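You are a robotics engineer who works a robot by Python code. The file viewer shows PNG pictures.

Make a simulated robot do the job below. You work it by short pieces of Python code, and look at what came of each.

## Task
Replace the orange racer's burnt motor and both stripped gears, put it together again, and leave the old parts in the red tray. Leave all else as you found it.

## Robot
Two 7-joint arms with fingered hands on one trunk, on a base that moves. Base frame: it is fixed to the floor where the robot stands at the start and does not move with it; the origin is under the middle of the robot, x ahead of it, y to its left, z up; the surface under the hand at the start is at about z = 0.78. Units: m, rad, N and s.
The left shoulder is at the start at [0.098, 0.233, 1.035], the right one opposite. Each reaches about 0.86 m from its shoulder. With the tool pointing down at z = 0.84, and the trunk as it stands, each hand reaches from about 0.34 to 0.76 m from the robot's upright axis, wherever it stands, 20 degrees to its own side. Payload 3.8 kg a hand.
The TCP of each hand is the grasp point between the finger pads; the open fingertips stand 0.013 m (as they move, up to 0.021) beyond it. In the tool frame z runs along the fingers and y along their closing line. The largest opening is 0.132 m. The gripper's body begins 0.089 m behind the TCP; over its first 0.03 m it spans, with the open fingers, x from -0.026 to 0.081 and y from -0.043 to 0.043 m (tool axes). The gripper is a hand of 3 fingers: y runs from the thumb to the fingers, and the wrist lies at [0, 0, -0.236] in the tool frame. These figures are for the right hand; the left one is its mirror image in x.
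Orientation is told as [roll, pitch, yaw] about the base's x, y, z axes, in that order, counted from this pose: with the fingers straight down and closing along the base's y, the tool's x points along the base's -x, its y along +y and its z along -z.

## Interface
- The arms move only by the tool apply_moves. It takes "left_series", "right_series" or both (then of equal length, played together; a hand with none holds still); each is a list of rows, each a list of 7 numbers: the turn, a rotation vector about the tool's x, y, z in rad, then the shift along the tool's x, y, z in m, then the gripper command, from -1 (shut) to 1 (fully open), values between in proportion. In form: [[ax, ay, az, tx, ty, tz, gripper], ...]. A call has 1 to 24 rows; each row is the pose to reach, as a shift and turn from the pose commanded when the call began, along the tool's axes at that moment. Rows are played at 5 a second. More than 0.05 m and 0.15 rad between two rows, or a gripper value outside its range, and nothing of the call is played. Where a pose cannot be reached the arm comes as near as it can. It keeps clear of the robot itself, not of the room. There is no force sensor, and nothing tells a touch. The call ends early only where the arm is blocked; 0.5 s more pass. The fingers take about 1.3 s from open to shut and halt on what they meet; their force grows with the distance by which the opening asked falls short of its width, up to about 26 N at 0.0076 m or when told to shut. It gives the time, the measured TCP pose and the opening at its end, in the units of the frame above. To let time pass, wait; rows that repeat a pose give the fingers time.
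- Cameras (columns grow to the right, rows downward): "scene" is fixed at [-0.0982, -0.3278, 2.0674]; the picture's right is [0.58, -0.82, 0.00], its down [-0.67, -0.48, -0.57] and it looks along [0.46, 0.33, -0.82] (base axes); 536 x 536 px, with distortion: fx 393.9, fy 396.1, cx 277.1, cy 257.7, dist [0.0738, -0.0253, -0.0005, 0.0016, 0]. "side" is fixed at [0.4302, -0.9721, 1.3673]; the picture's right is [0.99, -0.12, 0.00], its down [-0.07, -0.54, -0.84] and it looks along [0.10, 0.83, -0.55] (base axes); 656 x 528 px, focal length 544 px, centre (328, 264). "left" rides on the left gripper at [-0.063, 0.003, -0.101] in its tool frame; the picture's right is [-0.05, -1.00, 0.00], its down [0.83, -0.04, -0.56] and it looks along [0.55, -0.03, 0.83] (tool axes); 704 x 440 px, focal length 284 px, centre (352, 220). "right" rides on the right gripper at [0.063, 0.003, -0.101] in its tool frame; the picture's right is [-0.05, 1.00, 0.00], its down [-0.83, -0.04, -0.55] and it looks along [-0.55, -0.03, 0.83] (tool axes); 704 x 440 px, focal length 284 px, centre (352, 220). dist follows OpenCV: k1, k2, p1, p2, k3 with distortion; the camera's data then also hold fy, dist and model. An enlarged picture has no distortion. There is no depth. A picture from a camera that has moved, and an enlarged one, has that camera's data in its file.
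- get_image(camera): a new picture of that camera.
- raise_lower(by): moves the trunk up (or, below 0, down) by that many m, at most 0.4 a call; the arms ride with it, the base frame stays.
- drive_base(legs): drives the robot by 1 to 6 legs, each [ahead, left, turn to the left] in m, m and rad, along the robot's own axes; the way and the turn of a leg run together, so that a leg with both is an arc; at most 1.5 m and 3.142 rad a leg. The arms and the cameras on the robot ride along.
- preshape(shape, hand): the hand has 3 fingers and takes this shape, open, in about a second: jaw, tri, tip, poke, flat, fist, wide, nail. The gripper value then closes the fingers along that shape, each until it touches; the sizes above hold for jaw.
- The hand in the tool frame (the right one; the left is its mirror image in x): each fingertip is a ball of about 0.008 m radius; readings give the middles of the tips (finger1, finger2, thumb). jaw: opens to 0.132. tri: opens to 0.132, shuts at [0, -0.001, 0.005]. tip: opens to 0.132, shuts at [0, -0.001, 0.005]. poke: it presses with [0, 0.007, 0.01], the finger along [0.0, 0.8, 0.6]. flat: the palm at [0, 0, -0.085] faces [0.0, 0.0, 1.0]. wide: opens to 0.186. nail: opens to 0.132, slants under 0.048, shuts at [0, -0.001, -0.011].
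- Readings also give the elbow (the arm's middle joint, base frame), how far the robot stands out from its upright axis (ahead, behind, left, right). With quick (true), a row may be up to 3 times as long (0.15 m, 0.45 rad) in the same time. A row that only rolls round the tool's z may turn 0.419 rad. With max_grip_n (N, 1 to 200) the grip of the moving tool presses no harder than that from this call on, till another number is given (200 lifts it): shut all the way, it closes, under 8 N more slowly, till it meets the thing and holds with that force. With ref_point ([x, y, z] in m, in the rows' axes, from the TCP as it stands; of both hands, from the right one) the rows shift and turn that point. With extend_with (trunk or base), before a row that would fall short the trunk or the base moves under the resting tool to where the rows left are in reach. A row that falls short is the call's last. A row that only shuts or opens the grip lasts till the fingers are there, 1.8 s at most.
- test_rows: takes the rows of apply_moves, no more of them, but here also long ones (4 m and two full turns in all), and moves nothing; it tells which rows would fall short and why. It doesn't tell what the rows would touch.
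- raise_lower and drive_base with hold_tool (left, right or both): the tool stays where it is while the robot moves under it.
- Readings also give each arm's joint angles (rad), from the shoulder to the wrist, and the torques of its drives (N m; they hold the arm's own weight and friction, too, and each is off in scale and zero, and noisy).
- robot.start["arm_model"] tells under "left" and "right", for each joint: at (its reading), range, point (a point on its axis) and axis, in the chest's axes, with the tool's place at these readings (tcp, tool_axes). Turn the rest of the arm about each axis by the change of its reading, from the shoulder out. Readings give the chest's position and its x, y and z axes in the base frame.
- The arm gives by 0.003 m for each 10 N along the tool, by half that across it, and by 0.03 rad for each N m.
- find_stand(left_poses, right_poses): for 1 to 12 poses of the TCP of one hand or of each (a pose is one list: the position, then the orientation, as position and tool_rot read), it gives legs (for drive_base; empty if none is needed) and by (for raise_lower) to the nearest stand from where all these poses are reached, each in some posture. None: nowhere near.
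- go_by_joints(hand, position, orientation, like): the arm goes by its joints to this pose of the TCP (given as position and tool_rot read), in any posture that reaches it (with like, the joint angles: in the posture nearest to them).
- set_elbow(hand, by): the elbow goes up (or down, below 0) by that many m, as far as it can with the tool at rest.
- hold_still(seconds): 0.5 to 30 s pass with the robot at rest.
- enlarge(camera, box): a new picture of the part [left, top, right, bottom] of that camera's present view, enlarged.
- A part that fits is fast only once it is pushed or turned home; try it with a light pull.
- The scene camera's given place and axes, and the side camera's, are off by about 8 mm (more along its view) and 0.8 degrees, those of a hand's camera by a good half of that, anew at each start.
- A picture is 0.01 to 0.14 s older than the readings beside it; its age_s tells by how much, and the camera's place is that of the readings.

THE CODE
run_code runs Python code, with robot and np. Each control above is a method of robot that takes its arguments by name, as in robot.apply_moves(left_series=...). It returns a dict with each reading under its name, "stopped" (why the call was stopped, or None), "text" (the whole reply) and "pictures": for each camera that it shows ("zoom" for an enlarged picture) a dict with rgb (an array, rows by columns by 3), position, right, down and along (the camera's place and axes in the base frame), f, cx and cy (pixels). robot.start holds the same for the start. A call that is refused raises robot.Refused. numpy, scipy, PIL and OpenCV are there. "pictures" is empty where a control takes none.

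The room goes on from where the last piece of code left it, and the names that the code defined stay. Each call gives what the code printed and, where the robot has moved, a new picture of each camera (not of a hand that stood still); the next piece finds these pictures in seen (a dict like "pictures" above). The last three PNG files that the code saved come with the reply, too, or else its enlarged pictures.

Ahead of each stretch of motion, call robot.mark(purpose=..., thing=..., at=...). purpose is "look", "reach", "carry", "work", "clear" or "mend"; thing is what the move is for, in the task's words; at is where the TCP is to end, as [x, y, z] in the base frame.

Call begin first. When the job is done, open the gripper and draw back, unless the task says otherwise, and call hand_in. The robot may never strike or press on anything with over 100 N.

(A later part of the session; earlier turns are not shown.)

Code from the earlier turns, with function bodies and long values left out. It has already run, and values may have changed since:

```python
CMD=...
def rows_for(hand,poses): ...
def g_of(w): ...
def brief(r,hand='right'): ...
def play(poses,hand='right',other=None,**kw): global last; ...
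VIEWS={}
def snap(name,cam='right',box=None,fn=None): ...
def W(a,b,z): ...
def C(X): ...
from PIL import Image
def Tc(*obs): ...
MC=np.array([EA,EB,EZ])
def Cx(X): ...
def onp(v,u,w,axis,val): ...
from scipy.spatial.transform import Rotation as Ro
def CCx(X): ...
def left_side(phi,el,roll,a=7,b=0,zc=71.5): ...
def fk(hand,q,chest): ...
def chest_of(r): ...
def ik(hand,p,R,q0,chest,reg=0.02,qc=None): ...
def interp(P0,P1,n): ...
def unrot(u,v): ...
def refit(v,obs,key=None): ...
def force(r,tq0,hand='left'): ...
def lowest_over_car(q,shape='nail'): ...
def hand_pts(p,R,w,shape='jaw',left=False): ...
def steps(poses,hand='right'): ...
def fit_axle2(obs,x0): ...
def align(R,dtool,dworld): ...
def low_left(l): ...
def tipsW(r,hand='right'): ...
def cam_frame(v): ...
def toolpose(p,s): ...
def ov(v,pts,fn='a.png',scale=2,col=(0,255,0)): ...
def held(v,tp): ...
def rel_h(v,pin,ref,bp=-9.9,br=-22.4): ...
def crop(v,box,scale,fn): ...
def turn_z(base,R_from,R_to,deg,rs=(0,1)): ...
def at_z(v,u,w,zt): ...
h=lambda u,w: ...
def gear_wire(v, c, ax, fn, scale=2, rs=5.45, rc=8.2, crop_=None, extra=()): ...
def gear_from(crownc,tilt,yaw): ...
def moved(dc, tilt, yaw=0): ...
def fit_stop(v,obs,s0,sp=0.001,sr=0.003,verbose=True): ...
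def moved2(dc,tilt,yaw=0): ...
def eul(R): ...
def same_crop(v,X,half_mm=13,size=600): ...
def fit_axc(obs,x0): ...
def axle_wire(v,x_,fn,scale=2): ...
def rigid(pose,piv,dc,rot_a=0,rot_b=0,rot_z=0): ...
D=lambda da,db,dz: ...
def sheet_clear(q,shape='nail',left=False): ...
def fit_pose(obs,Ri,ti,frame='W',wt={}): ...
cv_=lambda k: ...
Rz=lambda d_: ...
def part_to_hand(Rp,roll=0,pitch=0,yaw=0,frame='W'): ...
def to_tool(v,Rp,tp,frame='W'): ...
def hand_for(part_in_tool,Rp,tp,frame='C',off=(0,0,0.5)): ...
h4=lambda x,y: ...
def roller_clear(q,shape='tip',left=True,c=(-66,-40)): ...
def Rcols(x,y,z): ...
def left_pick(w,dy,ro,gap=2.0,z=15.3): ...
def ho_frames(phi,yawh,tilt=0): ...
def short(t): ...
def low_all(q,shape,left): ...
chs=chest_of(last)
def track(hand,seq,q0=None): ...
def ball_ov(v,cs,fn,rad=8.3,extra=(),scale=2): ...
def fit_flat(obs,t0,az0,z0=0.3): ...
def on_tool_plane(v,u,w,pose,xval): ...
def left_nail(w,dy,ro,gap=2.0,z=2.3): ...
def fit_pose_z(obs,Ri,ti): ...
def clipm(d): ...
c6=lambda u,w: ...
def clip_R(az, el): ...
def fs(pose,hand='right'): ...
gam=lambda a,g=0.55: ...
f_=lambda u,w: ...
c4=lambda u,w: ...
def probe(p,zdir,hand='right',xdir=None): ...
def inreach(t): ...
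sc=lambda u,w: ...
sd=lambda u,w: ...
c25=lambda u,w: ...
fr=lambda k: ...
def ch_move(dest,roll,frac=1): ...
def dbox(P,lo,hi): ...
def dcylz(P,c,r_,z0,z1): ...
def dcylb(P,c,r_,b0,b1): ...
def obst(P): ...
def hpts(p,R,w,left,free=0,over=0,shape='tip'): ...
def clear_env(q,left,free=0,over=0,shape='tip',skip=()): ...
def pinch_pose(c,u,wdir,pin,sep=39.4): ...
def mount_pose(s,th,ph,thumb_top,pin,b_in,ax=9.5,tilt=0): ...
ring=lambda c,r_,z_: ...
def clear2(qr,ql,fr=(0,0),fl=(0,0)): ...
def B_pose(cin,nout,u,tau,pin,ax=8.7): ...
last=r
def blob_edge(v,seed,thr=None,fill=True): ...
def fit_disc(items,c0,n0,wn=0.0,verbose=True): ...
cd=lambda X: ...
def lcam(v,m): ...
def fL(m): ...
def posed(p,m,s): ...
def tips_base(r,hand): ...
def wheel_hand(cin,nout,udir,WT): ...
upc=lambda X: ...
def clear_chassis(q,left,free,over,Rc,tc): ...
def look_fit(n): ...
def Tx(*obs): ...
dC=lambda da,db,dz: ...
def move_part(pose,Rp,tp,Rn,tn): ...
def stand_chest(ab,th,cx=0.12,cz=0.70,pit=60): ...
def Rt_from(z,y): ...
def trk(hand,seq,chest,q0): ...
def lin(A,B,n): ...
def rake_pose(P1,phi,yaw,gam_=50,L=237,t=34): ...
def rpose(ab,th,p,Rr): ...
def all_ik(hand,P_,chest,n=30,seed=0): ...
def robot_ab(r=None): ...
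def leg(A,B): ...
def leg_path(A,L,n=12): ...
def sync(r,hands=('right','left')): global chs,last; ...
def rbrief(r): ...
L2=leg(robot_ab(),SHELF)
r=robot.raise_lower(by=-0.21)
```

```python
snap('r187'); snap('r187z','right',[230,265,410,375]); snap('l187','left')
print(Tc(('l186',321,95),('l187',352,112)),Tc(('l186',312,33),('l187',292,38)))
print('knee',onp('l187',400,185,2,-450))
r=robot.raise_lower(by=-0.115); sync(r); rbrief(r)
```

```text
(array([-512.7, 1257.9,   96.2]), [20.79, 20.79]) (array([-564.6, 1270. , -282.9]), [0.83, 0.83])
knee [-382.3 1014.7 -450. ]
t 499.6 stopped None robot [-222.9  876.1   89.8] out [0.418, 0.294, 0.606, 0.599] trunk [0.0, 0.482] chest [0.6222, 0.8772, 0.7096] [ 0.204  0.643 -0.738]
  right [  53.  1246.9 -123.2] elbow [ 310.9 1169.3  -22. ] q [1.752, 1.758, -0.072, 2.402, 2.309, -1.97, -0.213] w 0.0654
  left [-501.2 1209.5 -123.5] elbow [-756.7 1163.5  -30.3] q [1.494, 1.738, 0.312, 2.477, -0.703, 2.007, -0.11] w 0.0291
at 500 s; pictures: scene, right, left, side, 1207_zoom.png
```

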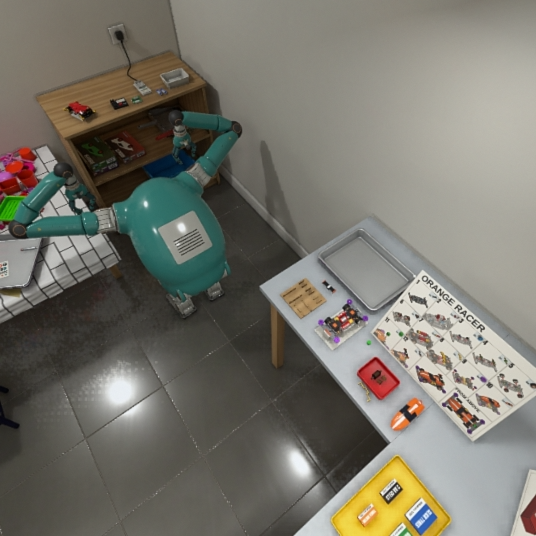

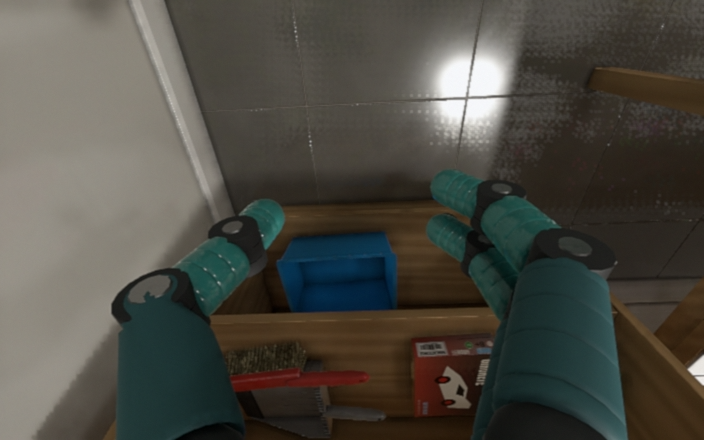

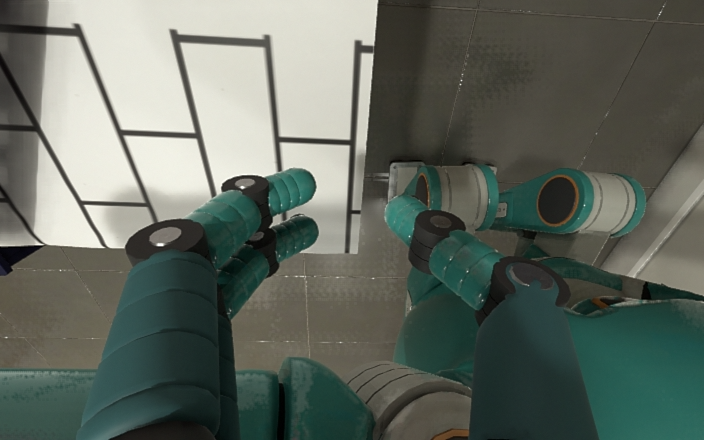

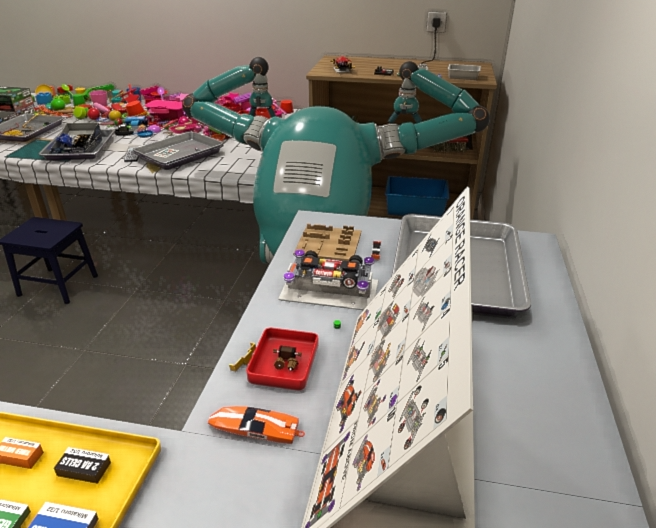

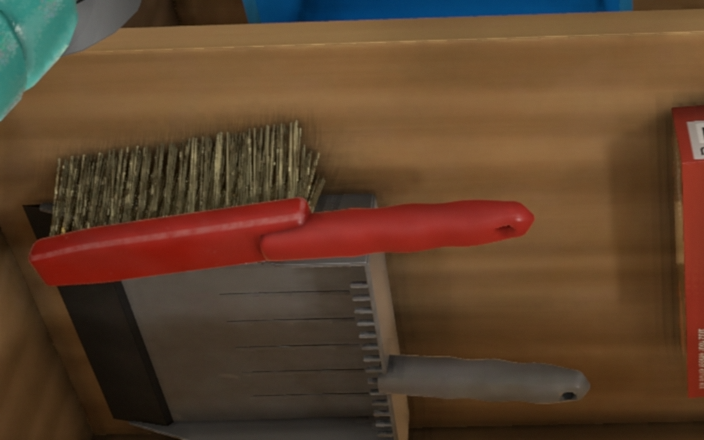

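```python
snap('r188'); snap('r188z','right',[225,325,405,438])
gam(VIEWS['r187z']['rgb']).resize((1408,880),Image.LANCZOS).save('a.png')
gam(VIEWS['r188z']['rgb']).resize((1408,880),Image.LANCZOS).save('b.png')
snap('s188z','side',[170,50,500,300],'c.png')
```

```text
at 500 s; pictures: a.png, b.png, c.png
```

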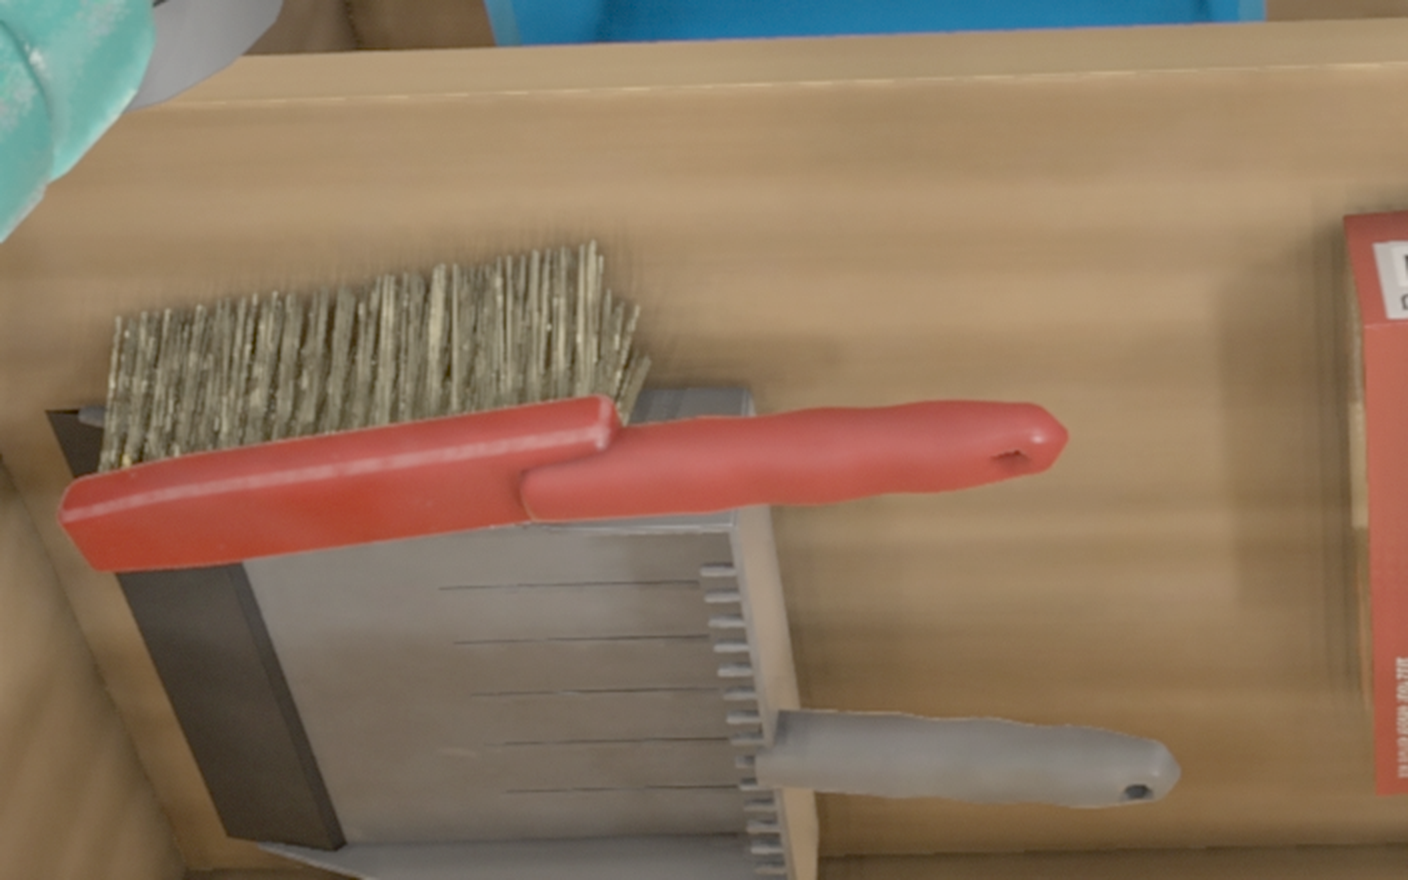

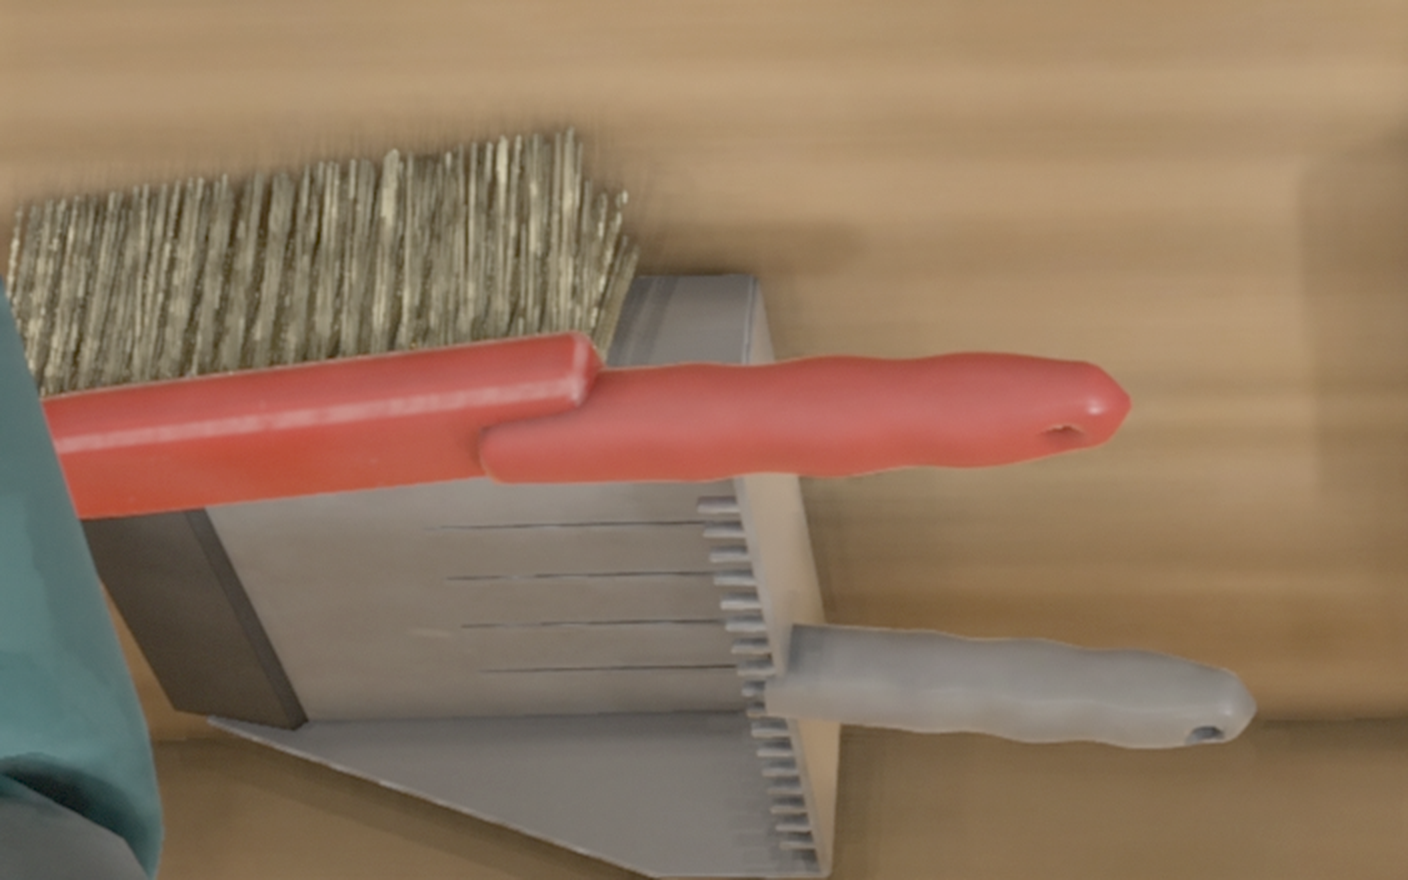

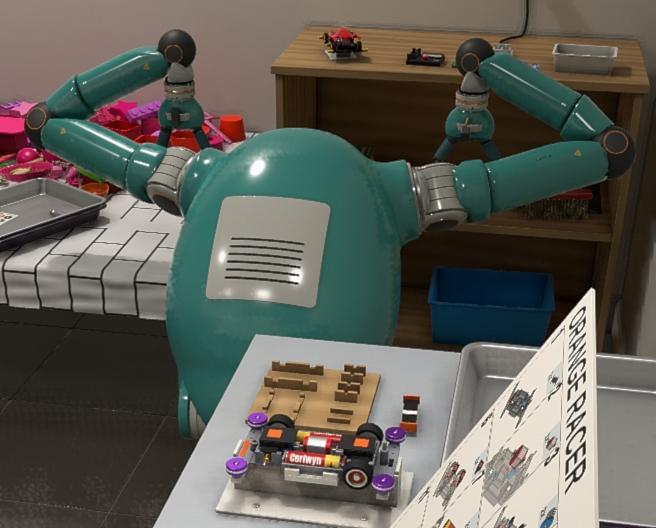

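```python
BP={}
for nm,a_,b_,c_ in [('tip',(998,465),(1067,437),(1131,403)),('hole',(948,482),(1012,460),(1063,434)),('stub',(524,528),(521,492),(481,447)),('blk top near',(598,482),(604,442),(580,398)),('blk low near',(592,450),(602,397),(581,333)),
  ('bristle near',(580,338),(594,242),(570,130)),('bristle far end',(157,410),(118,318),(18,205)),('pan corner',None,(750,389),(756,275)),('pan top corner',(708,588),(733,530),None),('box low',(1243,308),(1344,216),None),('box top',(1257,382),(1366,324),None),('blk end far',(148,620),(100,570),None)]:
    ob=[(v,*h(*uv)) for v,uv in zip(('r186z','r187z','r188z'),(a_,b_,c_)) if uv]; BP[nm]=Tx(*ob); print(nm,Tc(*ob))
print('bristle rear corner',onp('r188z',*h(637,250),2,BP['bristle near'][2]),onp('r187z',*h(648,358),2,BP['bristle near'][2]))
for v,pts in [('r186z',[(800,450),(800,530),(880,440),(880,517)]),('r188z',[(850,355),(850,476),(980,352),(980,467)])]:
    print(v,[onp(v,*h(*p_),1,1705) for p_ in pts])
print('board edge',onp('r187z',*h(700,88),2,-349),onp('r187z',*h(1300,66),2,-349))
print('blk end near',onp('r187z',*h(62,516),2,BP['blk top near'][2]),'blk far edge',onp('r186z',*h(480,575),2,BP['blk top near'][2]),onp('r186z',*h(250,612),2,BP['blk top near'][2]),'near edge',onp('r186z',*h(250,531),2,BP['blk top near'][2]))
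```

```text
tip (array([  48.5, 1670.8, -272.1]), [1.4, 0.36, 1.24])
hole (array([  63.4, 1671.9, -266.3]), [1.69, 0.67, 1.12])
stub (array([ 197.2, 1694.1, -277. ]), [0.83, 0.16, 0.73])
blk top near (array([ 172.5, 1678.6, -280. ]), [0.82, 0.67, 1.02])
blk low near (array([ 175.2, 1678.3, -294.6]), [1.52, 0.42, 1.51])
bristle near (array([ 183.2, 1668.7, -340.5]), [1.37, 1.16, 1.01])
bristle far end (array([ 326.9, 1689.8, -336.9]), [1.16, 0.42, 0.92])
pan corner (array([ 143.2, 1730.5, -337.2]), [0.19, 0.19])
pan top corner (array([ 145.7, 1737.9, -294.2]), [0.21, 0.21])
box low (array([ -32.4, 1667.8, -341.8]), [0.98, 0.98])
box top (array([ -32.8, 1667.6, -303.3]), [1.19, 1.19])
blk end far (array([ 327. , 1734.4, -284.3]), [0.41, 0.41])
bristle rear corner [ 173.6 1723.3 -340.5] [ 173.3 1718.9 -340.5]
r186z [array([ 114.5, 1705. , -322.9]), array([ 112.9, 1705. , -284. ]), array([  88.2, 1705. , -326.5]), array([  87.8, 1705. , -288.7])]
r188z [array([ 114. , 1705. , -302.1]), array([ 112.3, 1705. , -274.2]), array([  82.7, 1705. , -302.2]), array([  82.4, 1705. , -275.6])]
board edge [ 146.3 1615.7 -349. ] [ -20. 1615. -349.]
blk end near [ 327.4 1703.2 -280. ] blk far edge [ 215.5 1715.7 -280. ] [ 291.8 1728.2 -280. ] near edge [ 284.9 1693.8 -280. ]
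at 500 s; pictures: none, as the robot has not moved
```

```python
np.set_printoptions(precision=2,suppress=True)
CHS_LOW=chs
ub=np.array([np.cos(np.radians(8.9)),np.sin(np.radians(8.9)),0]); GRIPB=np.array([98,1678.5,-275])
zt=Rz(54)@np.array([1,0,0.]); Rg=Rt_from(zt,(0,0,1))
Rg=Ro.from_rotvec(MC.T@ub*np.radians(-8)).as_matrix()@Rg
print(MC@Rg)
zg=MC@Rg[:,2]
for back in(0,120,200):
    P_=(W(*(GRIPB-back*zg)),Rg,g_of(0.06)); print('back',back,C(P_[0]))
    for q0 in([1.6,0.62,-0.31,1.46,2.29,1.17,-1.87],[1.4,0.3,0.2,1.6,2.0,0.9,-2.1]): print(trk('right',[P_]*3,chs,q0))
Pn,rn=hpts(W(*GRIPB),Rg,56,False); print('lowest',np.min(Pn[:,2]-rn),Pn[np.argmin(Pn[:,2]-rn)])
```

```text
[[-0.81 -0.02  0.59]
 [ 0.58  0.14  0.8 ]
 [-0.1   0.99 -0.1 ]]
back 0 [  98.  1678.5 -275. ]
(array([ 1.35,  0.61, -0.32,  1.6 ,  2.43,  1.32, -2.04]), 0.44, 0.0, array([  17., 1046.,  -90.]), array([ 116., 1245., -325.]), array([ -41., 1489., -252.]))
(array([ 1.31,  0.21,  0.12,  1.59,  2.15,  0.99, -2.35]), 0.61, 0.0, array([  17., 1045.,  -90.]), array([   9., 1217., -364.]), array([ -41., 1489., -252.]))
back 120 [  27.3 1582.2 -263.2]
(array([ 1.24,  0.51, -0.43,  1.93,  2.28,  1.59, -2.16]), 0.42, 0.0, array([  17., 1044.,  -91.]), array([  93., 1210., -358.]), array([-112., 1393., -240.]))
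(array([ 1.14,  0.04, -0.05,  1.93,  2.01,  1.15, -2.44]), 0.44, 0.0, array([  18., 1042.,  -91.]), array([ -31., 1149., -393.]), array([-112., 1393., -240.]))
back 200 [ -19.8 1518.1 -255.3]
(array([ 1.2 ,  0.4 , -0.54,  2.08,  2.11,  1.73, -2.25]), 0.27, 0.0, array([  18., 1043.,  -91.]), array([  63., 1189., -376.]), array([-159., 1328., -232.]))
(array([ 1.02, -0.06, -0.22,  2.07,  1.86,  1.24, -2.46]), 0.34, 0.0, array([  19., 1040.,  -92.]), array([ -56., 1104., -400.]), array([-159., 1328., -232.]))
lowest -335.50577240181156 [  69.72 1630.97 -323.51]
at 500 s; pictures: none, as the robot has not moved
```

```python
Rg=Ro.from_rotvec(MC.T@ub*np.radians(-14)).as_matrix()@Rt_from(zt,(0,0,1)); zg=MC@Rg[:,2]
Pn,rn=hpts(W(*GRIPB),Rg,52,False); print('lowest',np.min(Pn[:,2]-rn),'cam',Pn[51])
q0=np.array(last['right_joint angles'])
for back in(130,190):
    P_=(W(*(GRIPB-back*zg)),Rg,g_of(0.06)); o=trk('right',[P_]*3,chs,[1.22,0.5,-0.5,2.0,2.2,1.65,-2.2]); print(back,C(P_[0]),o)
    for s in np.linspace(0,1,9):
        p_,R_,pts=fk('right',q0+(o[0]-q0)*s,chs); print('  ',C(p_),'wrist',C(pts[5]),'elb',C(pts[3]))
```

```text
lowest -330.1680223114822 cam [ -18.32 1630.95 -264.68]
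130 [  21.2 1576.  -252.7] (array([ 1.29,  0.5 , -0.42,  1.98,  2.35,  1.68, -2.3 ]), 0.33, 0.0, array([  17., 1044.,  -90.]), array([  85., 1222., -352.]), array([-119., 1390., -212.]))
   [  54.2 1246.2 -123.5] wrist [  54.4 1246.4  112.8] elb [ 309.8 1167.8  -21.3]
   [ -70.5 1269.4 -114.2] wrist [  52.7 1287.1   86.7] elb [ 299.1 1203.4  -60.5]
   [-163.7 1298.5  -54. ] wrist [  45.5 1324.4   52.9] elb [ 282.6 1231.5 -103.8]
   [-203.6 1352.5   24.4] wrist [  32.5 1356.3   12.7] elb [ 260.5 1251.2 -149.7]
   [-188.3 1433.7   79.3] wrist [  13.3 1381.   -32.2] elb [ 233.3 1262.2 -196.3]
   [-133.4 1525.1   77.5] wrist [ -11.8 1397.2  -79.7] elb [ 201.6 1264.2 -241.6]
   [ -64.3 1596.7    8. ] wrist [ -42.6 1404.1 -127.3] elb [ 165.8 1257.6 -283.9]
   [  -6.8 1619.  -114. ] wrist [ -78.5 1401.5 -172.3] elb [ 126.8 1243.1 -321.3]
   [  21.2 1576.  -252.7] wrist [-118.7 1389.8 -212.2] elb [  85.3 1221.9 -352.3]
190 [ -14.3 1528.7 -242.4] (array([ 1.25,  0.37, -0.46,  2.09,  2.18,  1.76, -2.42]), 0.24, 0.0, array([  17., 1044.,  -90.]), array([  49., 1202., -371.]), array([-154., 1342., -202.]))
   [  54.2 1246.2 -123.5] wrist [  54.4 1246.4  112.8] elb [ 309.8 1167.8  -21.3]
   [ -74.6 1269.1 -119.6] wrist [  49.1 1286.6   81.1] elb [ 297.7 1206.7  -64.7]
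   [-172.4 1293.2  -62.8] wrist [  37.4 1321.4   42.4] elb [ 278.4 1236.5 -112.9]
   [-216.6 1339.    14.9] wrist [  19.  1348.6   -1.3] elb [ 252.4 1256.  -163.7]
   [-204.9 1410.9   71.9] wrist [  -5.7 1366.8  -47.7] elb [ 220.4 1264.8 -214.5]
   [-153.1 1493.6   74.2] wrist [ -36.4 1375.   -93.8] elb [ 183.1 1262.9 -263. ]
   [ -87.6 1558.3    9.4] wrist [ -72.1 1373.2 -136.7] elb [ 141.4 1251.  -306.7]
   [ -35.1 1575.6 -108. ] wrist [-111.8 1361.9 -173.7] elb [  96.3 1230.3 -343.3]
   [ -14.3 1528.7 -242.4] wrist [-154.1 1342.5 -202. ] elb [  48.8 1202.3 -371. ]
at 500 s; pictures: none, as the robot has not moved
```

```python
PGB=(W(*(GRIPB-125*zg)),Rg,g_of(0.056))
for qt in([1.1,0.7,-0.4,2.1,2.3,0.6,-1.4],[1.0,0.7,-0.4,2.0,2.3,0.9,-1.7],[0.9,0.7,-0.5,2.1,2.3,1.0,-1.8],[0.9,0.8,-0.3,2.0,2.3,0.7,-1.5]):
    qt=np.array(qt); print(qt); P0_=fk('right',q0,chs)[0]; P1_=fk('right',qt,chs)[0]; dev=0
    for s in np.linspace(0,1,7):
        p_,R_,pts=fk('right',q0+(qt-q0)*s,chs); d_=np.linalg.norm(np.cross(p_-P0_,(P1_-P0_)/np.linalg.norm(P1_-P0_))); print('  ',C(p_),'wrist',C(pts[5]),'elb',C(pts[3]),round(d_*1000),np.round(MC@R_[:,2],2))
    print('  ->',trk('right',lin((p_,R_,0),PGB,10),chs,qt))
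```

```text
[ 1.1  0.7 -0.4  2.1  2.3  0.6 -1.4]
   [  54.2 1246.2 -123.5] wrist [  54.4 1246.4  112.8] elb [ 309.8 1167.8  -21.3] 0 [-0. -0. -1.]
   [ -65.  1265.2 -133.2] wrist [  51.2 1296.5   70.3] elb [ 298.9 1205.   -70. ] 96 [-0.49 -0.13 -0.86]
   [-158.7 1292.4 -100.3] wrist [  42.4 1337.2   15.6] elb [ 282.  1228.5 -126.3] 171 [-0.85 -0.19 -0.49]
   [-208.1 1348.2  -55.1] wrist [  27.5 1365.3  -48. ] elb [ 259.6 1237.  -186.3] 206 [-1.   -0.07 -0.03]
   [-209.5 1431.2  -36.4] wrist [   6.6 1378.3 -116.4] elb [ 231.8 1230.3 -245.9] 190 [-0.91  0.22  0.34]
   [-173.1 1517.3  -72.8] wrist [ -20.5 1375.6 -184.6] elb [ 199.  1209.3 -301.2] 118 [-0.65  0.6   0.47]
   [-118.5 1571.2 -169.1] wrist [ -53.4 1357.9 -247.6] elb [ 161.6 1176.2 -348.4] 0 [-0.28  0.9   0.33]
  -> (array([ 1.34,  0.61, -0.51,  1.97,  2.44,  1.75, -2.21]), 0.25, 0.0, array([  17., 1045.,  -90.]), array([ 111., 1239., -332.]), array([-116., 1394., -213.]))
[ 1.   0.7 -0.4  2.   2.3  0.9 -1.7]
   [  54.2 1246.2 -123.5] wrist [  54.4 1246.4  112.8] elb [ 309.8 1167.8  -21.3] 0 [-0. -0. -1.]
   [ -73.7 1272.2 -128.5] wrist [  54.1 1302.5   68.1] elb [ 299.4 1204.1  -71.7] 121 [-0.54 -0.13 -0.83]
   [-165.3 1316.6  -88. ] wrist [  48.7 1348.3    7.3] elb [ 283.7 1224.9 -130.4] 215 [-0.91 -0.13 -0.4 ]
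   [-197.2 1398.3  -47.4] wrist [  37.7 1379.   -65.8] elb [ 262.8 1228.9 -193.1] 263 [-0.99  0.08  0.08]
   [-168.7 1501.2  -56.2] wrist [  20.3 1391.2 -146. ] elb [ 236.9 1216.  -254.8] 246 [-0.8   0.47  0.38]
   [ -98.8 1581.4 -139.3] wrist [  -3.7 1383.7 -227.1] elb [ 205.9 1187.6 -310.8] 155 [-0.4   0.84  0.37]
   [ -18.2 1592.1 -281. ] wrist [ -34.6 1357.2 -302.6] elb [ 170.1 1146.3 -357.2] 0 [0.07 0.99 0.09]
  -> (array([ 1.29,  0.5 , -0.41,  1.97,  2.36,  1.67, -2.3 ]), 0.34, 0.0, array([  17., 1044.,  -90.]), array([  88., 1223., -351.]), array([-116., 1394., -213.]))
[ 0.9  0.7 -0.5  2.1  2.3  1.  -1.8]
   [  54.2 1246.2 -123.5] wrist [  54.4 1246.4  112.8] elb [ 309.8 1167.8  -21.3] 0 [-0. -0. -1.]
   [ -76.  1266.9 -137.6] wrist [  50.9 1302.9   58.6] elb [ 299.9 1203.4  -73.7] 120 [-0.54 -0.15 -0.83]
   [-170.9 1305.6 -105.9] wrist [  42.3 1344.4  -11.5] elb [ 285.1 1221.5 -135.4] 214 [-0.9  -0.16 -0.4 ]
   [-207.2 1382.5  -75. ] wrist [  28.  1366.2  -92. ] elb [ 265.4 1220.5 -200.8] 260 [-1.    0.07  0.07]
   [-183.2 1479.1  -94.8] wrist [   7.9 1366.  -175.9] elb [ 240.9 1200.7 -264.2] 243 [-0.81  0.48  0.34]
   [-117.3 1547.5 -186.8] wrist [ -18.5 1344.1 -255.7] elb [ 211.2 1164.  -320.3] 154 [-0.42  0.86  0.29]
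   [ -39.5 1539.6 -329.4] wrist [ -51.2 1303.6 -324.3] elb [ 176.4 1113.9 -364.4] 0 [ 0.05  1.   -0.02]
  -> (array([ 1.29,  0.5 , -0.41,  1.97,  2.35,  1.67, -2.3 ]), 0.34, 0.0, array([  17., 1044.,  -90.]), array([  87., 1223., -351.]), array([-116., 1394., -213.]))
[ 0.9  0.8 -0.3  2.   2.3  0.7 -1.5]
   [  54.2 1246.2 -123.5] wrist [  54.4 1246.4  112.8] elb [ 309.8 1167.8  -21.3] 0 [-0. -0. -1.]
   [ -63.3 1271.3 -132.3] wrist [  56.7 1301.    69.2] elb [ 301.6 1199.6  -69. ] 114 [-0.51 -0.13 -0.85]
   [-149.5 1314.2 -101.6] wrist [  56.7 1345.9    9.6] elb [ 290.  1216.2 -124.9] 203 [-0.87 -0.13 -0.47]
   [-182.  1391.6  -68.7] wrist [  53.9 1376.5  -63. ] elb [ 274.9 1216.2 -184.9] 249 [-1.    0.06 -0.02]
   [-155.1 1490.3  -76.7] wrist [  47.6 1389.1 -144.2] elb [ 256.  1199.4 -244. ] 236 [-0.86  0.43  0.29]
   [ -81.1 1571.3 -150.5] wrist [  36.9 1381.9 -228.4] elb [ 233.2 1167.3 -297.9] 151 [-0.5   0.8   0.33]
   [  14.4 1589.5 -281.6] wrist [  21.1 1355.  -309.9] elb [ 206.  1122.2 -342.4] 0 [-0.03  0.99  0.12]
  -> (array([ 1.31,  0.55, -0.45,  1.97,  2.39,  1.71, -2.26]), 0.3, 0.0, array([  17., 1045.,  -90.]), array([  98., 1230., -343.]), array([-116., 1394., -213.]))
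at 500 s; pictures: none, as the robot has not moved
```

```python
res=[]
rng=np.random.default_rng(1)
for i in range(3000):
    qt=np.array([rng.uniform(0.6,1.4),rng.uniform(0.3,1.1),rng.uniform(-0.9,0.2),rng.uniform(1.9,2.35),rng.uniform(2.0,2.5),rng.uniform(0.45,0.7),rng.uniform(-1.8,-1.2)])
    P1_,R1_,pts1=fk('right',qt,chs); c1=Cx(P1_)
    if c1[1]>1500 or c1[2]<-300 or Cx(pts1[3])[2]<-365: continue
    P0_=fk('right',q0,chs)[0]; dev=0; bmax=0; amin=0
    for s in np.linspace(0,1,7)[1:-1]:
        p_=fk('right',q0+(qt-q0)*s,chs)[0]; u_=np.clip((p_-P0_)@(P1_-P0_)/np.linalg.norm(P1_-P0_)**2,0,1); dev=max(dev,np.linalg.norm(p_-P0_-u_*(P1_-P0_))); bmax=max(bmax,Cx(p_)[1]); amin=min(amin,Cx(p_)[0])
    ang=np.degrees(np.linalg.norm(Ro.from_matrix(R1_.T@Rg).as_rotvec()))
    res.append((dev*1000+0.5*np.linalg.norm(c1-Cx(PGB[0]))+ang,round(dev*1000),round(bmax),round(amin),np.round(c1),round(ang),qt))
res.sort(key=lambda x:x[0])
for x in res[:8]: print(x[1:])
```

```text
(199, 1478, -168, array([ -15., 1499., -298.]), 59, array([ 0.65,  1.07, -0.31,  2.21,  2.21,  0.51, -1.46]))
(177, 1454, -178, array([ -53., 1487., -215.]), 68, array([ 0.73,  1.1 , -0.32,  2.3 ,  2.07,  0.52, -1.72]))
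(214, 1485, -180, array([ -11., 1499., -283.]), 53, array([ 0.68,  1.  , -0.36,  2.23,  2.15,  0.67, -1.52]))
(208, 1468, -176, array([ -17., 1495., -263.]), 60, array([ 0.64,  1.01, -0.25,  2.27,  2.25,  0.53, -1.41]))
(191, 1450, -179, array([ -47., 1480., -253.]), 63, array([ 0.65,  1.  , -0.29,  2.3 ,  2.16,  0.49, -1.55]))
(208, 1481, -183, array([ -30., 1497., -291.]), 55, array([ 0.66,  0.85, -0.32,  2.2 ,  2.07,  0.56, -1.6 ]))
(180, 1449, -179, array([ -57., 1470., -284.]), 66, array([ 0.65,  1.03, -0.38,  2.27,  2.07,  0.52, -1.21]))
(185, 1472, -202, array([ -88., 1496., -237.]), 61, array([ 0.85,  0.9 , -0.51,  2.24,  2.02,  0.69, -1.68]))
at 500 s; pictures: none, as the robot has not moved
```

```python
np.set_printoptions(precision=3,suppress=True)
def rpy_of(R): return [float(x) for x in Ro.from_matrix(R@np.diag([-1,1,-1])).as_euler('xyz')]
qt=np.array([0.73,1.1,-0.32,2.3,2.07,0.55,-1.65]); p_,R_,pts=fk('right',qt,chs); print(C(p_),C(pts[3]),C(pts[5]),MC@R_[:,2])
print(rpy_of(CMD['right'][1]),last['right_tool_rot'])
robot.mark(purpose='mend',thing='hand brush, to reach the fallen wheel',at=[float(x) for x in W(*GRIPB)])
r=robot.go_by_joints(hand='right',position=[float(x) for x in p_],orientation=rpy_of(R_),like=[float(x) for x in qt]); sync(r,('right',)); rbrief(r)
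```

```text
[ -46.3 1489.9 -213.5] [ 280.2 1092.1 -275.3] [  49.1 1281.8 -272.3] [-0.404  0.881  0.248]
[-1.1102230246251565e-16, -0.0009999999999998899, 1.263] [0.0, -0.001, 1.263]
Traceback (most recent call last):
  File "code419", line 6, in <module>
    r=robot.go_by_joints(hand='right',position=[float(x) for x in p_],orientation=rpy_of(R_),like=[float(x) for x in qt]); sync(r,('right',)); rbrief(r)
Refused: it found no way there; nothing moved
at 500 s; pictures: scene, side
```

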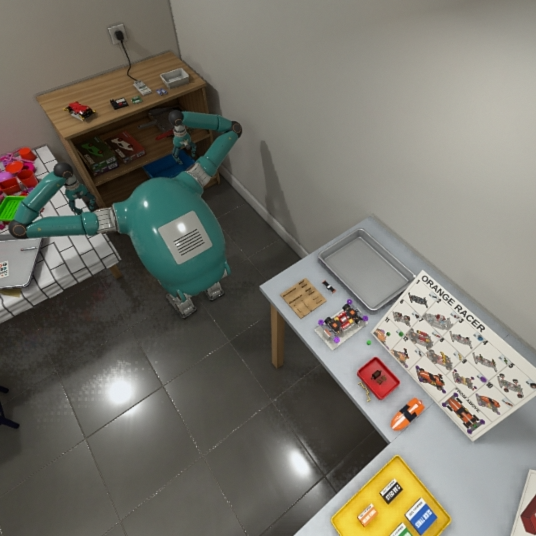

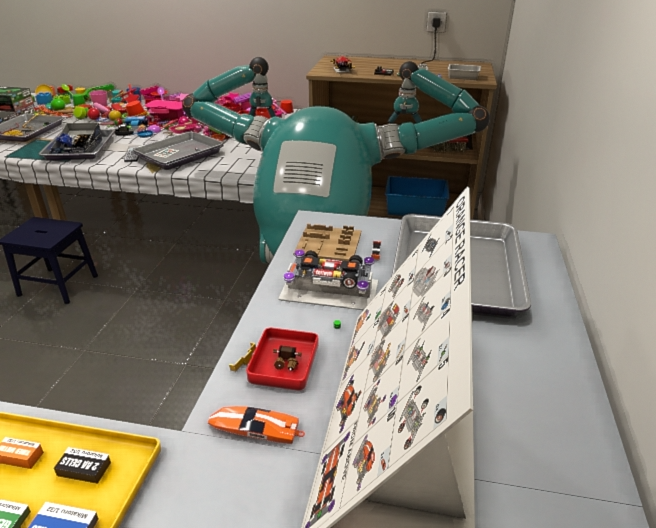

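```python
def jpath(qs,n,hand='right',g0=None,g1=None,ease=0.4):
    from scipy.special import comb
    qs=np.array(qs); k=len(qs)-1; tt=np.linspace(0,1,120); B=np.array([comb(k,i)*tt**i*(1-tt)**(k-i) for i in range(k+1)]).T@qs
    F=[fk(hand,q,chs)[:2] for q in B]
    L=np.r_[0,np.cumsum([np.hypot(np.linalg.norm(b[0]-a[0])/0.05,np.linalg.norm(Ro.from_matrix(a[1].T@b[1]).as_rotvec())/0.15) for a,b in zip(F[:-1],F[1:])])]
    s=np.arange(1,n+1)/n; sp=(1-ease)*s+ease*(3*s**2-2*s**3); g0=CMD[hand][2] if g0 is None else g0; g1=g0 if g1 is None else g1
    out=[]
    for si,x in zip(s,sp):
        t_=np.interp(x*L[-1],L,tt); q=np.array([np.interp(t_,tt,B[:,j]) for j in range(7)]); out.append(fk(hand,q,chs)[:2]+(g0+(g1-g0)*si,))
    return out,L[-1]
qg=trk('right',[PGB]*3,chs,[1.29,0.55,-0.45,1.97,2.39,1.7,-2.26])[0]
JP,Ltot=jpath([q0,[0.8,1.3,-0.2,2.45,2.2,-0.5,-0.9],[0.6,0.9,-0.45,2.35,2.2,0.7,-1.7],qg],34,g1=PGB[2],ease=0.2); print(Ltot,steps(JP))
q=q0
for i,P_ in enumerate(JP):
    o=trk('right',[P_],chs,q); q=o[0]
    if i%3==0 or i==len(JP)-1: print(i,C(P_[0]),np.round(q,2),o[2],o[4],o[5])
```

```text
30.423349069445628 (np.float64(0.025321858860144462), np.float64(0.13311937285214595))
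0 [  36.3 1247.7 -135.5] [ 1.8   1.83 -0.22  2.41  2.31 -1.82 -0.32] 0.0 [ 312. 1153.   -8.] [  53. 1257.  100.]
3 [ -22.8 1248.5 -166.9] [ 1.55  1.64 -0.09  2.41  2.28 -1.67 -0.35] 0.1 [ 307. 1188.  -64.] [  50. 1285.   55.]
6 [ -87.  1249.1 -185. ] [ 1.37  1.43 -0.04  2.41  2.21 -1.48 -0.42] 0.1 [ 294. 1205. -137.] [  49. 1307.   -0.]
9 [-146.8 1262.2 -184.7] [ 1.19  1.21 -0.01  2.41  2.1  -1.25 -0.51] 0.1 [ 274. 1197. -214.] [  47. 1318.  -62.]
12 [-185.7 1300.5 -171.2] [ 1.03  0.99  0.    2.4   1.95 -1.   -0.62] 0.0 [ 246. 1166. -285.] [  45. 1319. -124.]
15 [-190.7 1360.9 -159.9] [ 0.91  0.8   0.    2.37  1.75 -0.73 -0.71] 0.0 [ 212. 1127. -336.] [  40. 1312. -177.]
18 [-164.2 1426.7 -162. ] [ 0.82  0.63 -0.    2.34  1.44 -0.49 -0.67] 0.0 [ 174. 1092. -371.] [  30. 1305. -217.]
21 [-117.8 1484.1 -178. ] [ 0.79  0.33  0.07  2.3   1.   -0.45 -0.58] 0.0 [  90. 1061. -407.] [  16. 1302. -247.]
24 [ -63.9 1526.9 -203.3] [ 0.82 -0.    0.19  2.25  0.63 -0.45 -0.6 ] 0.0 [ -11. 1048. -414.] [  -3. 1307. -265.]
27 [ -13.8 1554.8 -231.4] [ 0.89 -0.2   0.25  2.18  0.01 -0.4  -0.32] 0.0 [ -76. 1057. -401.] [ -30. 1322. -271.]
30 [  20.6 1571.2 -253.6] [ 0.99 -0.17  0.16  2.08 -0.88 -0.63  0.37] 0.0 [ -76. 1087. -398.] [ -66. 1352. -258.]
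33 [  24.1 1580.  -253.6] [ 1.19 -0.16  0.1   1.96 -1.15 -1.07  0.43] 0.0 [ -92. 1145. -378.] [-116. 1394. -213.]
at 500 s; pictures: none, as the robot has not moved
```

```python
def jdev(qa,qb,hand='right',n=9,show=False):
    Pa=fk(hand,qa,chs)[0]; Pb=fk(hand,qb,chs)[0]; dv=0; out=[]
    for s in np.linspace(0,1,n):
        p_,R_,pts=fk(hand,qa+(qb-qa)*s,chs); dv=max(dv,np.linalg.norm(p_-(Pa+(Pb-Pa)*s))); out.append(Cx(p_))
        if show: print('  ',C(p_),'wrist',C(pts[5]),'elb',C(pts[3]))
    return round(dv*1000),np.round(np.max(out,0)),np.round(np.min(out,0))
print(jdev(q0,qt))
# first part: hand goes down and out in front, wrist nearly straight
qm=np.array([0.95,0.95,-0.35,2.2,2.15,-0.45,-1.0])
JP1,Lt=jpath([q0,qm],20,g1=PGB[2],ease=0.3); print(Lt,steps(JP1))
q=q0
for i,P_ in enumerate(JP1):
    o=trk('right',[P_],chs,q); q=o[0]
    if i%4==3: print(i,C(P_[0]),np.round(q,2),o[2],o[4],o[5])
for back in(125,170):
    P_=(W(*(GRIPB-back*zg)),Rg,PGB[2]); qq=trk('right',[P_]*3,chs,qg)[0]; print(back,jdev(q,qq,show=True))
```

```text
(184, array([  54., 1490., -124.]), array([-180., 1246., -214.]))
14.75444692994444 (np.float64(0.021106060527154556), np.float64(0.11299762380623896))
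3 [  -8.7 1257.3 -151.8] [ 1.66  1.69 -0.16  2.37  2.3  -1.71 -0.36] 0.0 [ 307. 1184.  -45.] [  53. 1286.   75.]
7 [ -88.1 1268.4 -173.4] [ 1.46  1.42 -0.11  2.33  2.23 -1.51 -0.44] 0.0 [ 288. 1218. -131.] [  49. 1328.   10.]
11 [-162.9 1292.1 -183.1] [ 1.25  1.14 -0.11  2.28  2.12 -1.24 -0.56] 0.0 [ 257. 1212. -228.] [  40. 1355.  -80.]
15 [-207.7 1335.2 -197.1] [ 1.05  0.89 -0.14  2.23  1.99 -0.94 -0.7 ] 0.0 [ 220. 1168. -310.] [  27. 1354. -177.]
19 [-218.3 1377.  -227. ] [ 0.88  0.71 -0.16  2.2   1.86 -0.7  -0.79] 0.0 [ 186. 1113. -359.] [  12. 1332. -252.]
   [-218.3 1377.  -227. ] wrist [  12.3 1331.8 -252.4] elb [ 186.4 1113.1 -358.7]
   [-208.1 1433.  -179.6] wrist [  -1.8 1341.7 -250.3] elb [ 176.  1128.  -360.4]
   [-182.  1486.  -145.6] wrist [ -16.6 1351.1 -247.3] elb [ 165.4 1142.9 -361.1]
   [-145.2 1532.8 -128.7] wrist [ -32.  1360.  -243.5] elb [ 154.5 1157.8 -360.8]
   [-103.3 1570.4 -129.7] wrist [ -47.9 1368.3 -238.9] elb [ 143.4 1172.6 -359.5]
   [ -61.7 1595.9 -147.2] wrist [ -64.3 1375.8 -233.5] elb [ 132.  1187.2 -357.1]
   [ -24.8 1606.7 -177.4] wrist [ -81.1 1382.6 -227.4] elb [ 120.5 1201.5 -353.7]
   [   4.4 1601.5 -214.9] wrist [ -98.3 1388.6 -220.5] elb [ 108.8 1215.5 -349.3]
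   [  24.1 1580.  -253.6] wrist [-115.7 1393.7 -213.1] elb [  96.9 1229.2 -343.9]
125 (144, array([  24., 1607., -129.]), array([-218., 1377., -254.]))
   [-218.3 1377.  -227. ] wrist [  12.3 1331.8 -252.4] elb [ 186.4 1113.1 -358.7]
   [-210.3 1429.7 -176.7] wrist [  -5.1 1338.1 -250. ] elb [ 172.7 1125.9 -363. ]
   [-185.5 1478.2 -139.6] wrist [ -23.2 1343.8 -246.6] elb [ 158.6 1138.8 -366.2]
   [-149.8 1519.8 -119.7] wrist [ -42.  1348.8 -242.1] elb [ 144.2 1151.7 -368.3]
   [-109.4 1552.  -118.8] wrist [ -61.3 1352.8 -236.6] elb [ 129.4 1164.6 -369.2]
   [ -70.5 1572.2 -135.4] wrist [ -81.2 1355.9 -230.1] elb [ 114.3 1177.3 -369. ]
   [ -37.8 1578.4 -165.8] wrist [-101.3 1357.9 -222.7] elb [  98.9 1189.7 -367.7]
   [ -14.7 1569.2 -204.8] wrist [-121.7 1358.7 -214.4] elb [  83.3 1201.8 -365.2]
   [  -2.5 1544.5 -245.9] wrist [-142.3 1358.2 -205.4] elb [  67.6 1213.5 -361.6]
170 (149, array([  -2., 1578., -119.]), array([-218., 1377., -246.]))
at 500 s; pictures: none, as the robot has not moved
```

```python
JP1,_=jpath([q0,qm],17,g1=PGB[2],ease=0.25); print(steps(JP1))
tr=robot.test_rows(right_series=rows_for('right',JP1))['text']; print(tr)
assert 'every row is in reach' in tr
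robot.mark(purpose='mend',thing='hand brush, to reach the fallen wheel',at=[float(x) for x in W(*GRIPB)])
r=play(JP1,'right'); rbrief(r); chs=chest_of(r)
PGB=(W(*(GRIPB-135*zg)),Rg,PGB[2]); q=np.array(r['right_joint angles'])
qq=trk('right',[PGB]*3,chs,qg)[0]; dv=jdev(q,qq); print(dv,qq)
```

```text
(np.float64(0.024408526644629242), np.float64(0.1301055026877908))
every row is in reach
right fingertips at the last pose, as now bent (base frame): [[0.734, 1.224, 0.596], [0.744, 1.246, 0.591], [0.724, 1.223, 0.512]]
t 503.5 right pos [0.736 1.228 0.552] err mm [-0.2 -0.6 -0.5] rot err mrad [ 2. -3. -1.] w 0.0543 stopped None
t 503.5 stopped None robot [-222.9  876.1   89.8] out [0.528, 0.294, 0.606, 0.499] trunk [0.0, 0.482] chest [0.6225, 0.8784, 0.7112] [ 0.204  0.643 -0.738]
  right [-218.3 1376.4 -227.5] elbow [ 201.7 1116.7 -345.4] q [0.888, 0.773, -0.209, 2.197, 1.925, -0.627, -0.84] w 0.0543
  left [-501.3 1209.6 -123.8] elbow [-756.7 1163.5  -30.3] q [1.491, 1.735, 0.314, 2.478, -0.707, 2.007, -0.108] w 0.0291
(141, array([  18., 1602., -134.]), array([-218., 1377., -252.])) [ 1.299  0.534 -0.464  1.993  2.368  1.729 -2.27 ]
at 503 s; pictures: scene, right, side
```

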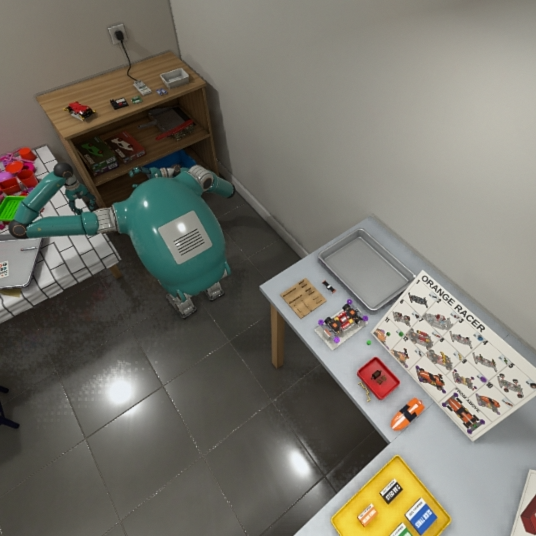

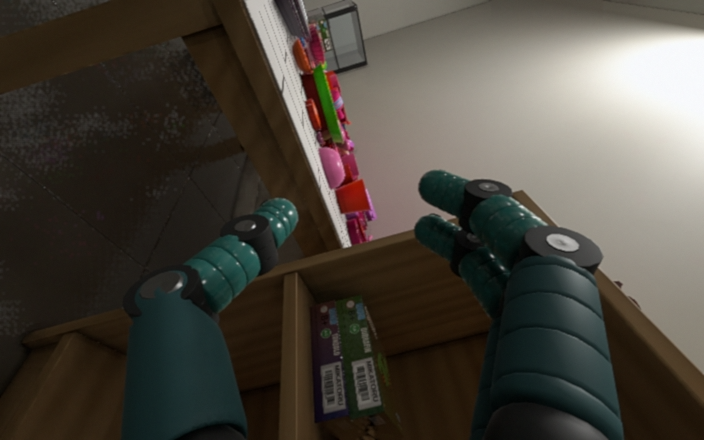

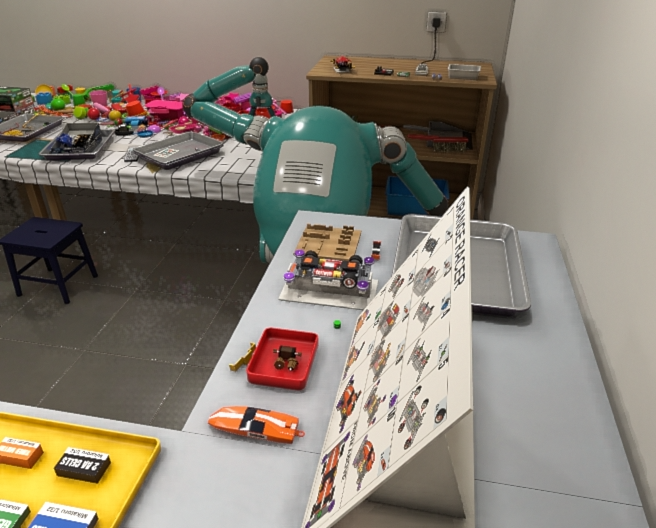

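```python
PGB=(W(*(GRIPB-150*zg)),Rg,PGB[2]); qq=trk('right',[PGB]*3,chs,qg)[0]; print(jdev(q,qq))
r=robot.go_by_joints(hand='right',position=[float(x) for x in PGB[0]],orientation=rpy_of(Rg),like=[float(x) for x in qq]); last=r; chs=chest_of(r); CMD['right']=[PGB[0].copy(),Rg.copy(),PGB[2]]; brief(r); rbrief(r)
snap('r189'); gam(VIEWS['r189']['rgb']).resize((1408,880),Image.LANCZOS).save('a.png')
```

```text
(143, array([   9., 1592., -132.]), array([-218., 1377., -249.]))
t 507.4 right pos [1.008 1.335 0.531] err mm [-0.   0.7 -0.1] rot err mrad [ 1. -2. -0.] w 0.0558 stopped None
t 507.4 stopped None robot [-222.9  876.1   89.8] out [0.716, 0.294, 0.606, 0.371] trunk [0.0, 0.482] chest [0.6225, 0.8785, 0.7107] [ 0.204  0.643 -0.738]
  right [   9.1 1560.9 -249.4] elbow [  78.5 1219.3 -356.3] q [1.279, 0.48, -0.45, 2.021, 2.311, 1.73, -2.32] w 0.0558
  left [-501.4 1209.6 -124. ] elbow [-756.7 1163.5  -30.3] q [1.492, 1.735, 0.314, 2.478, -0.705, 2.009, -0.108] w 0.0291
at 507 s; pictures: scene, right, side, a.png
```

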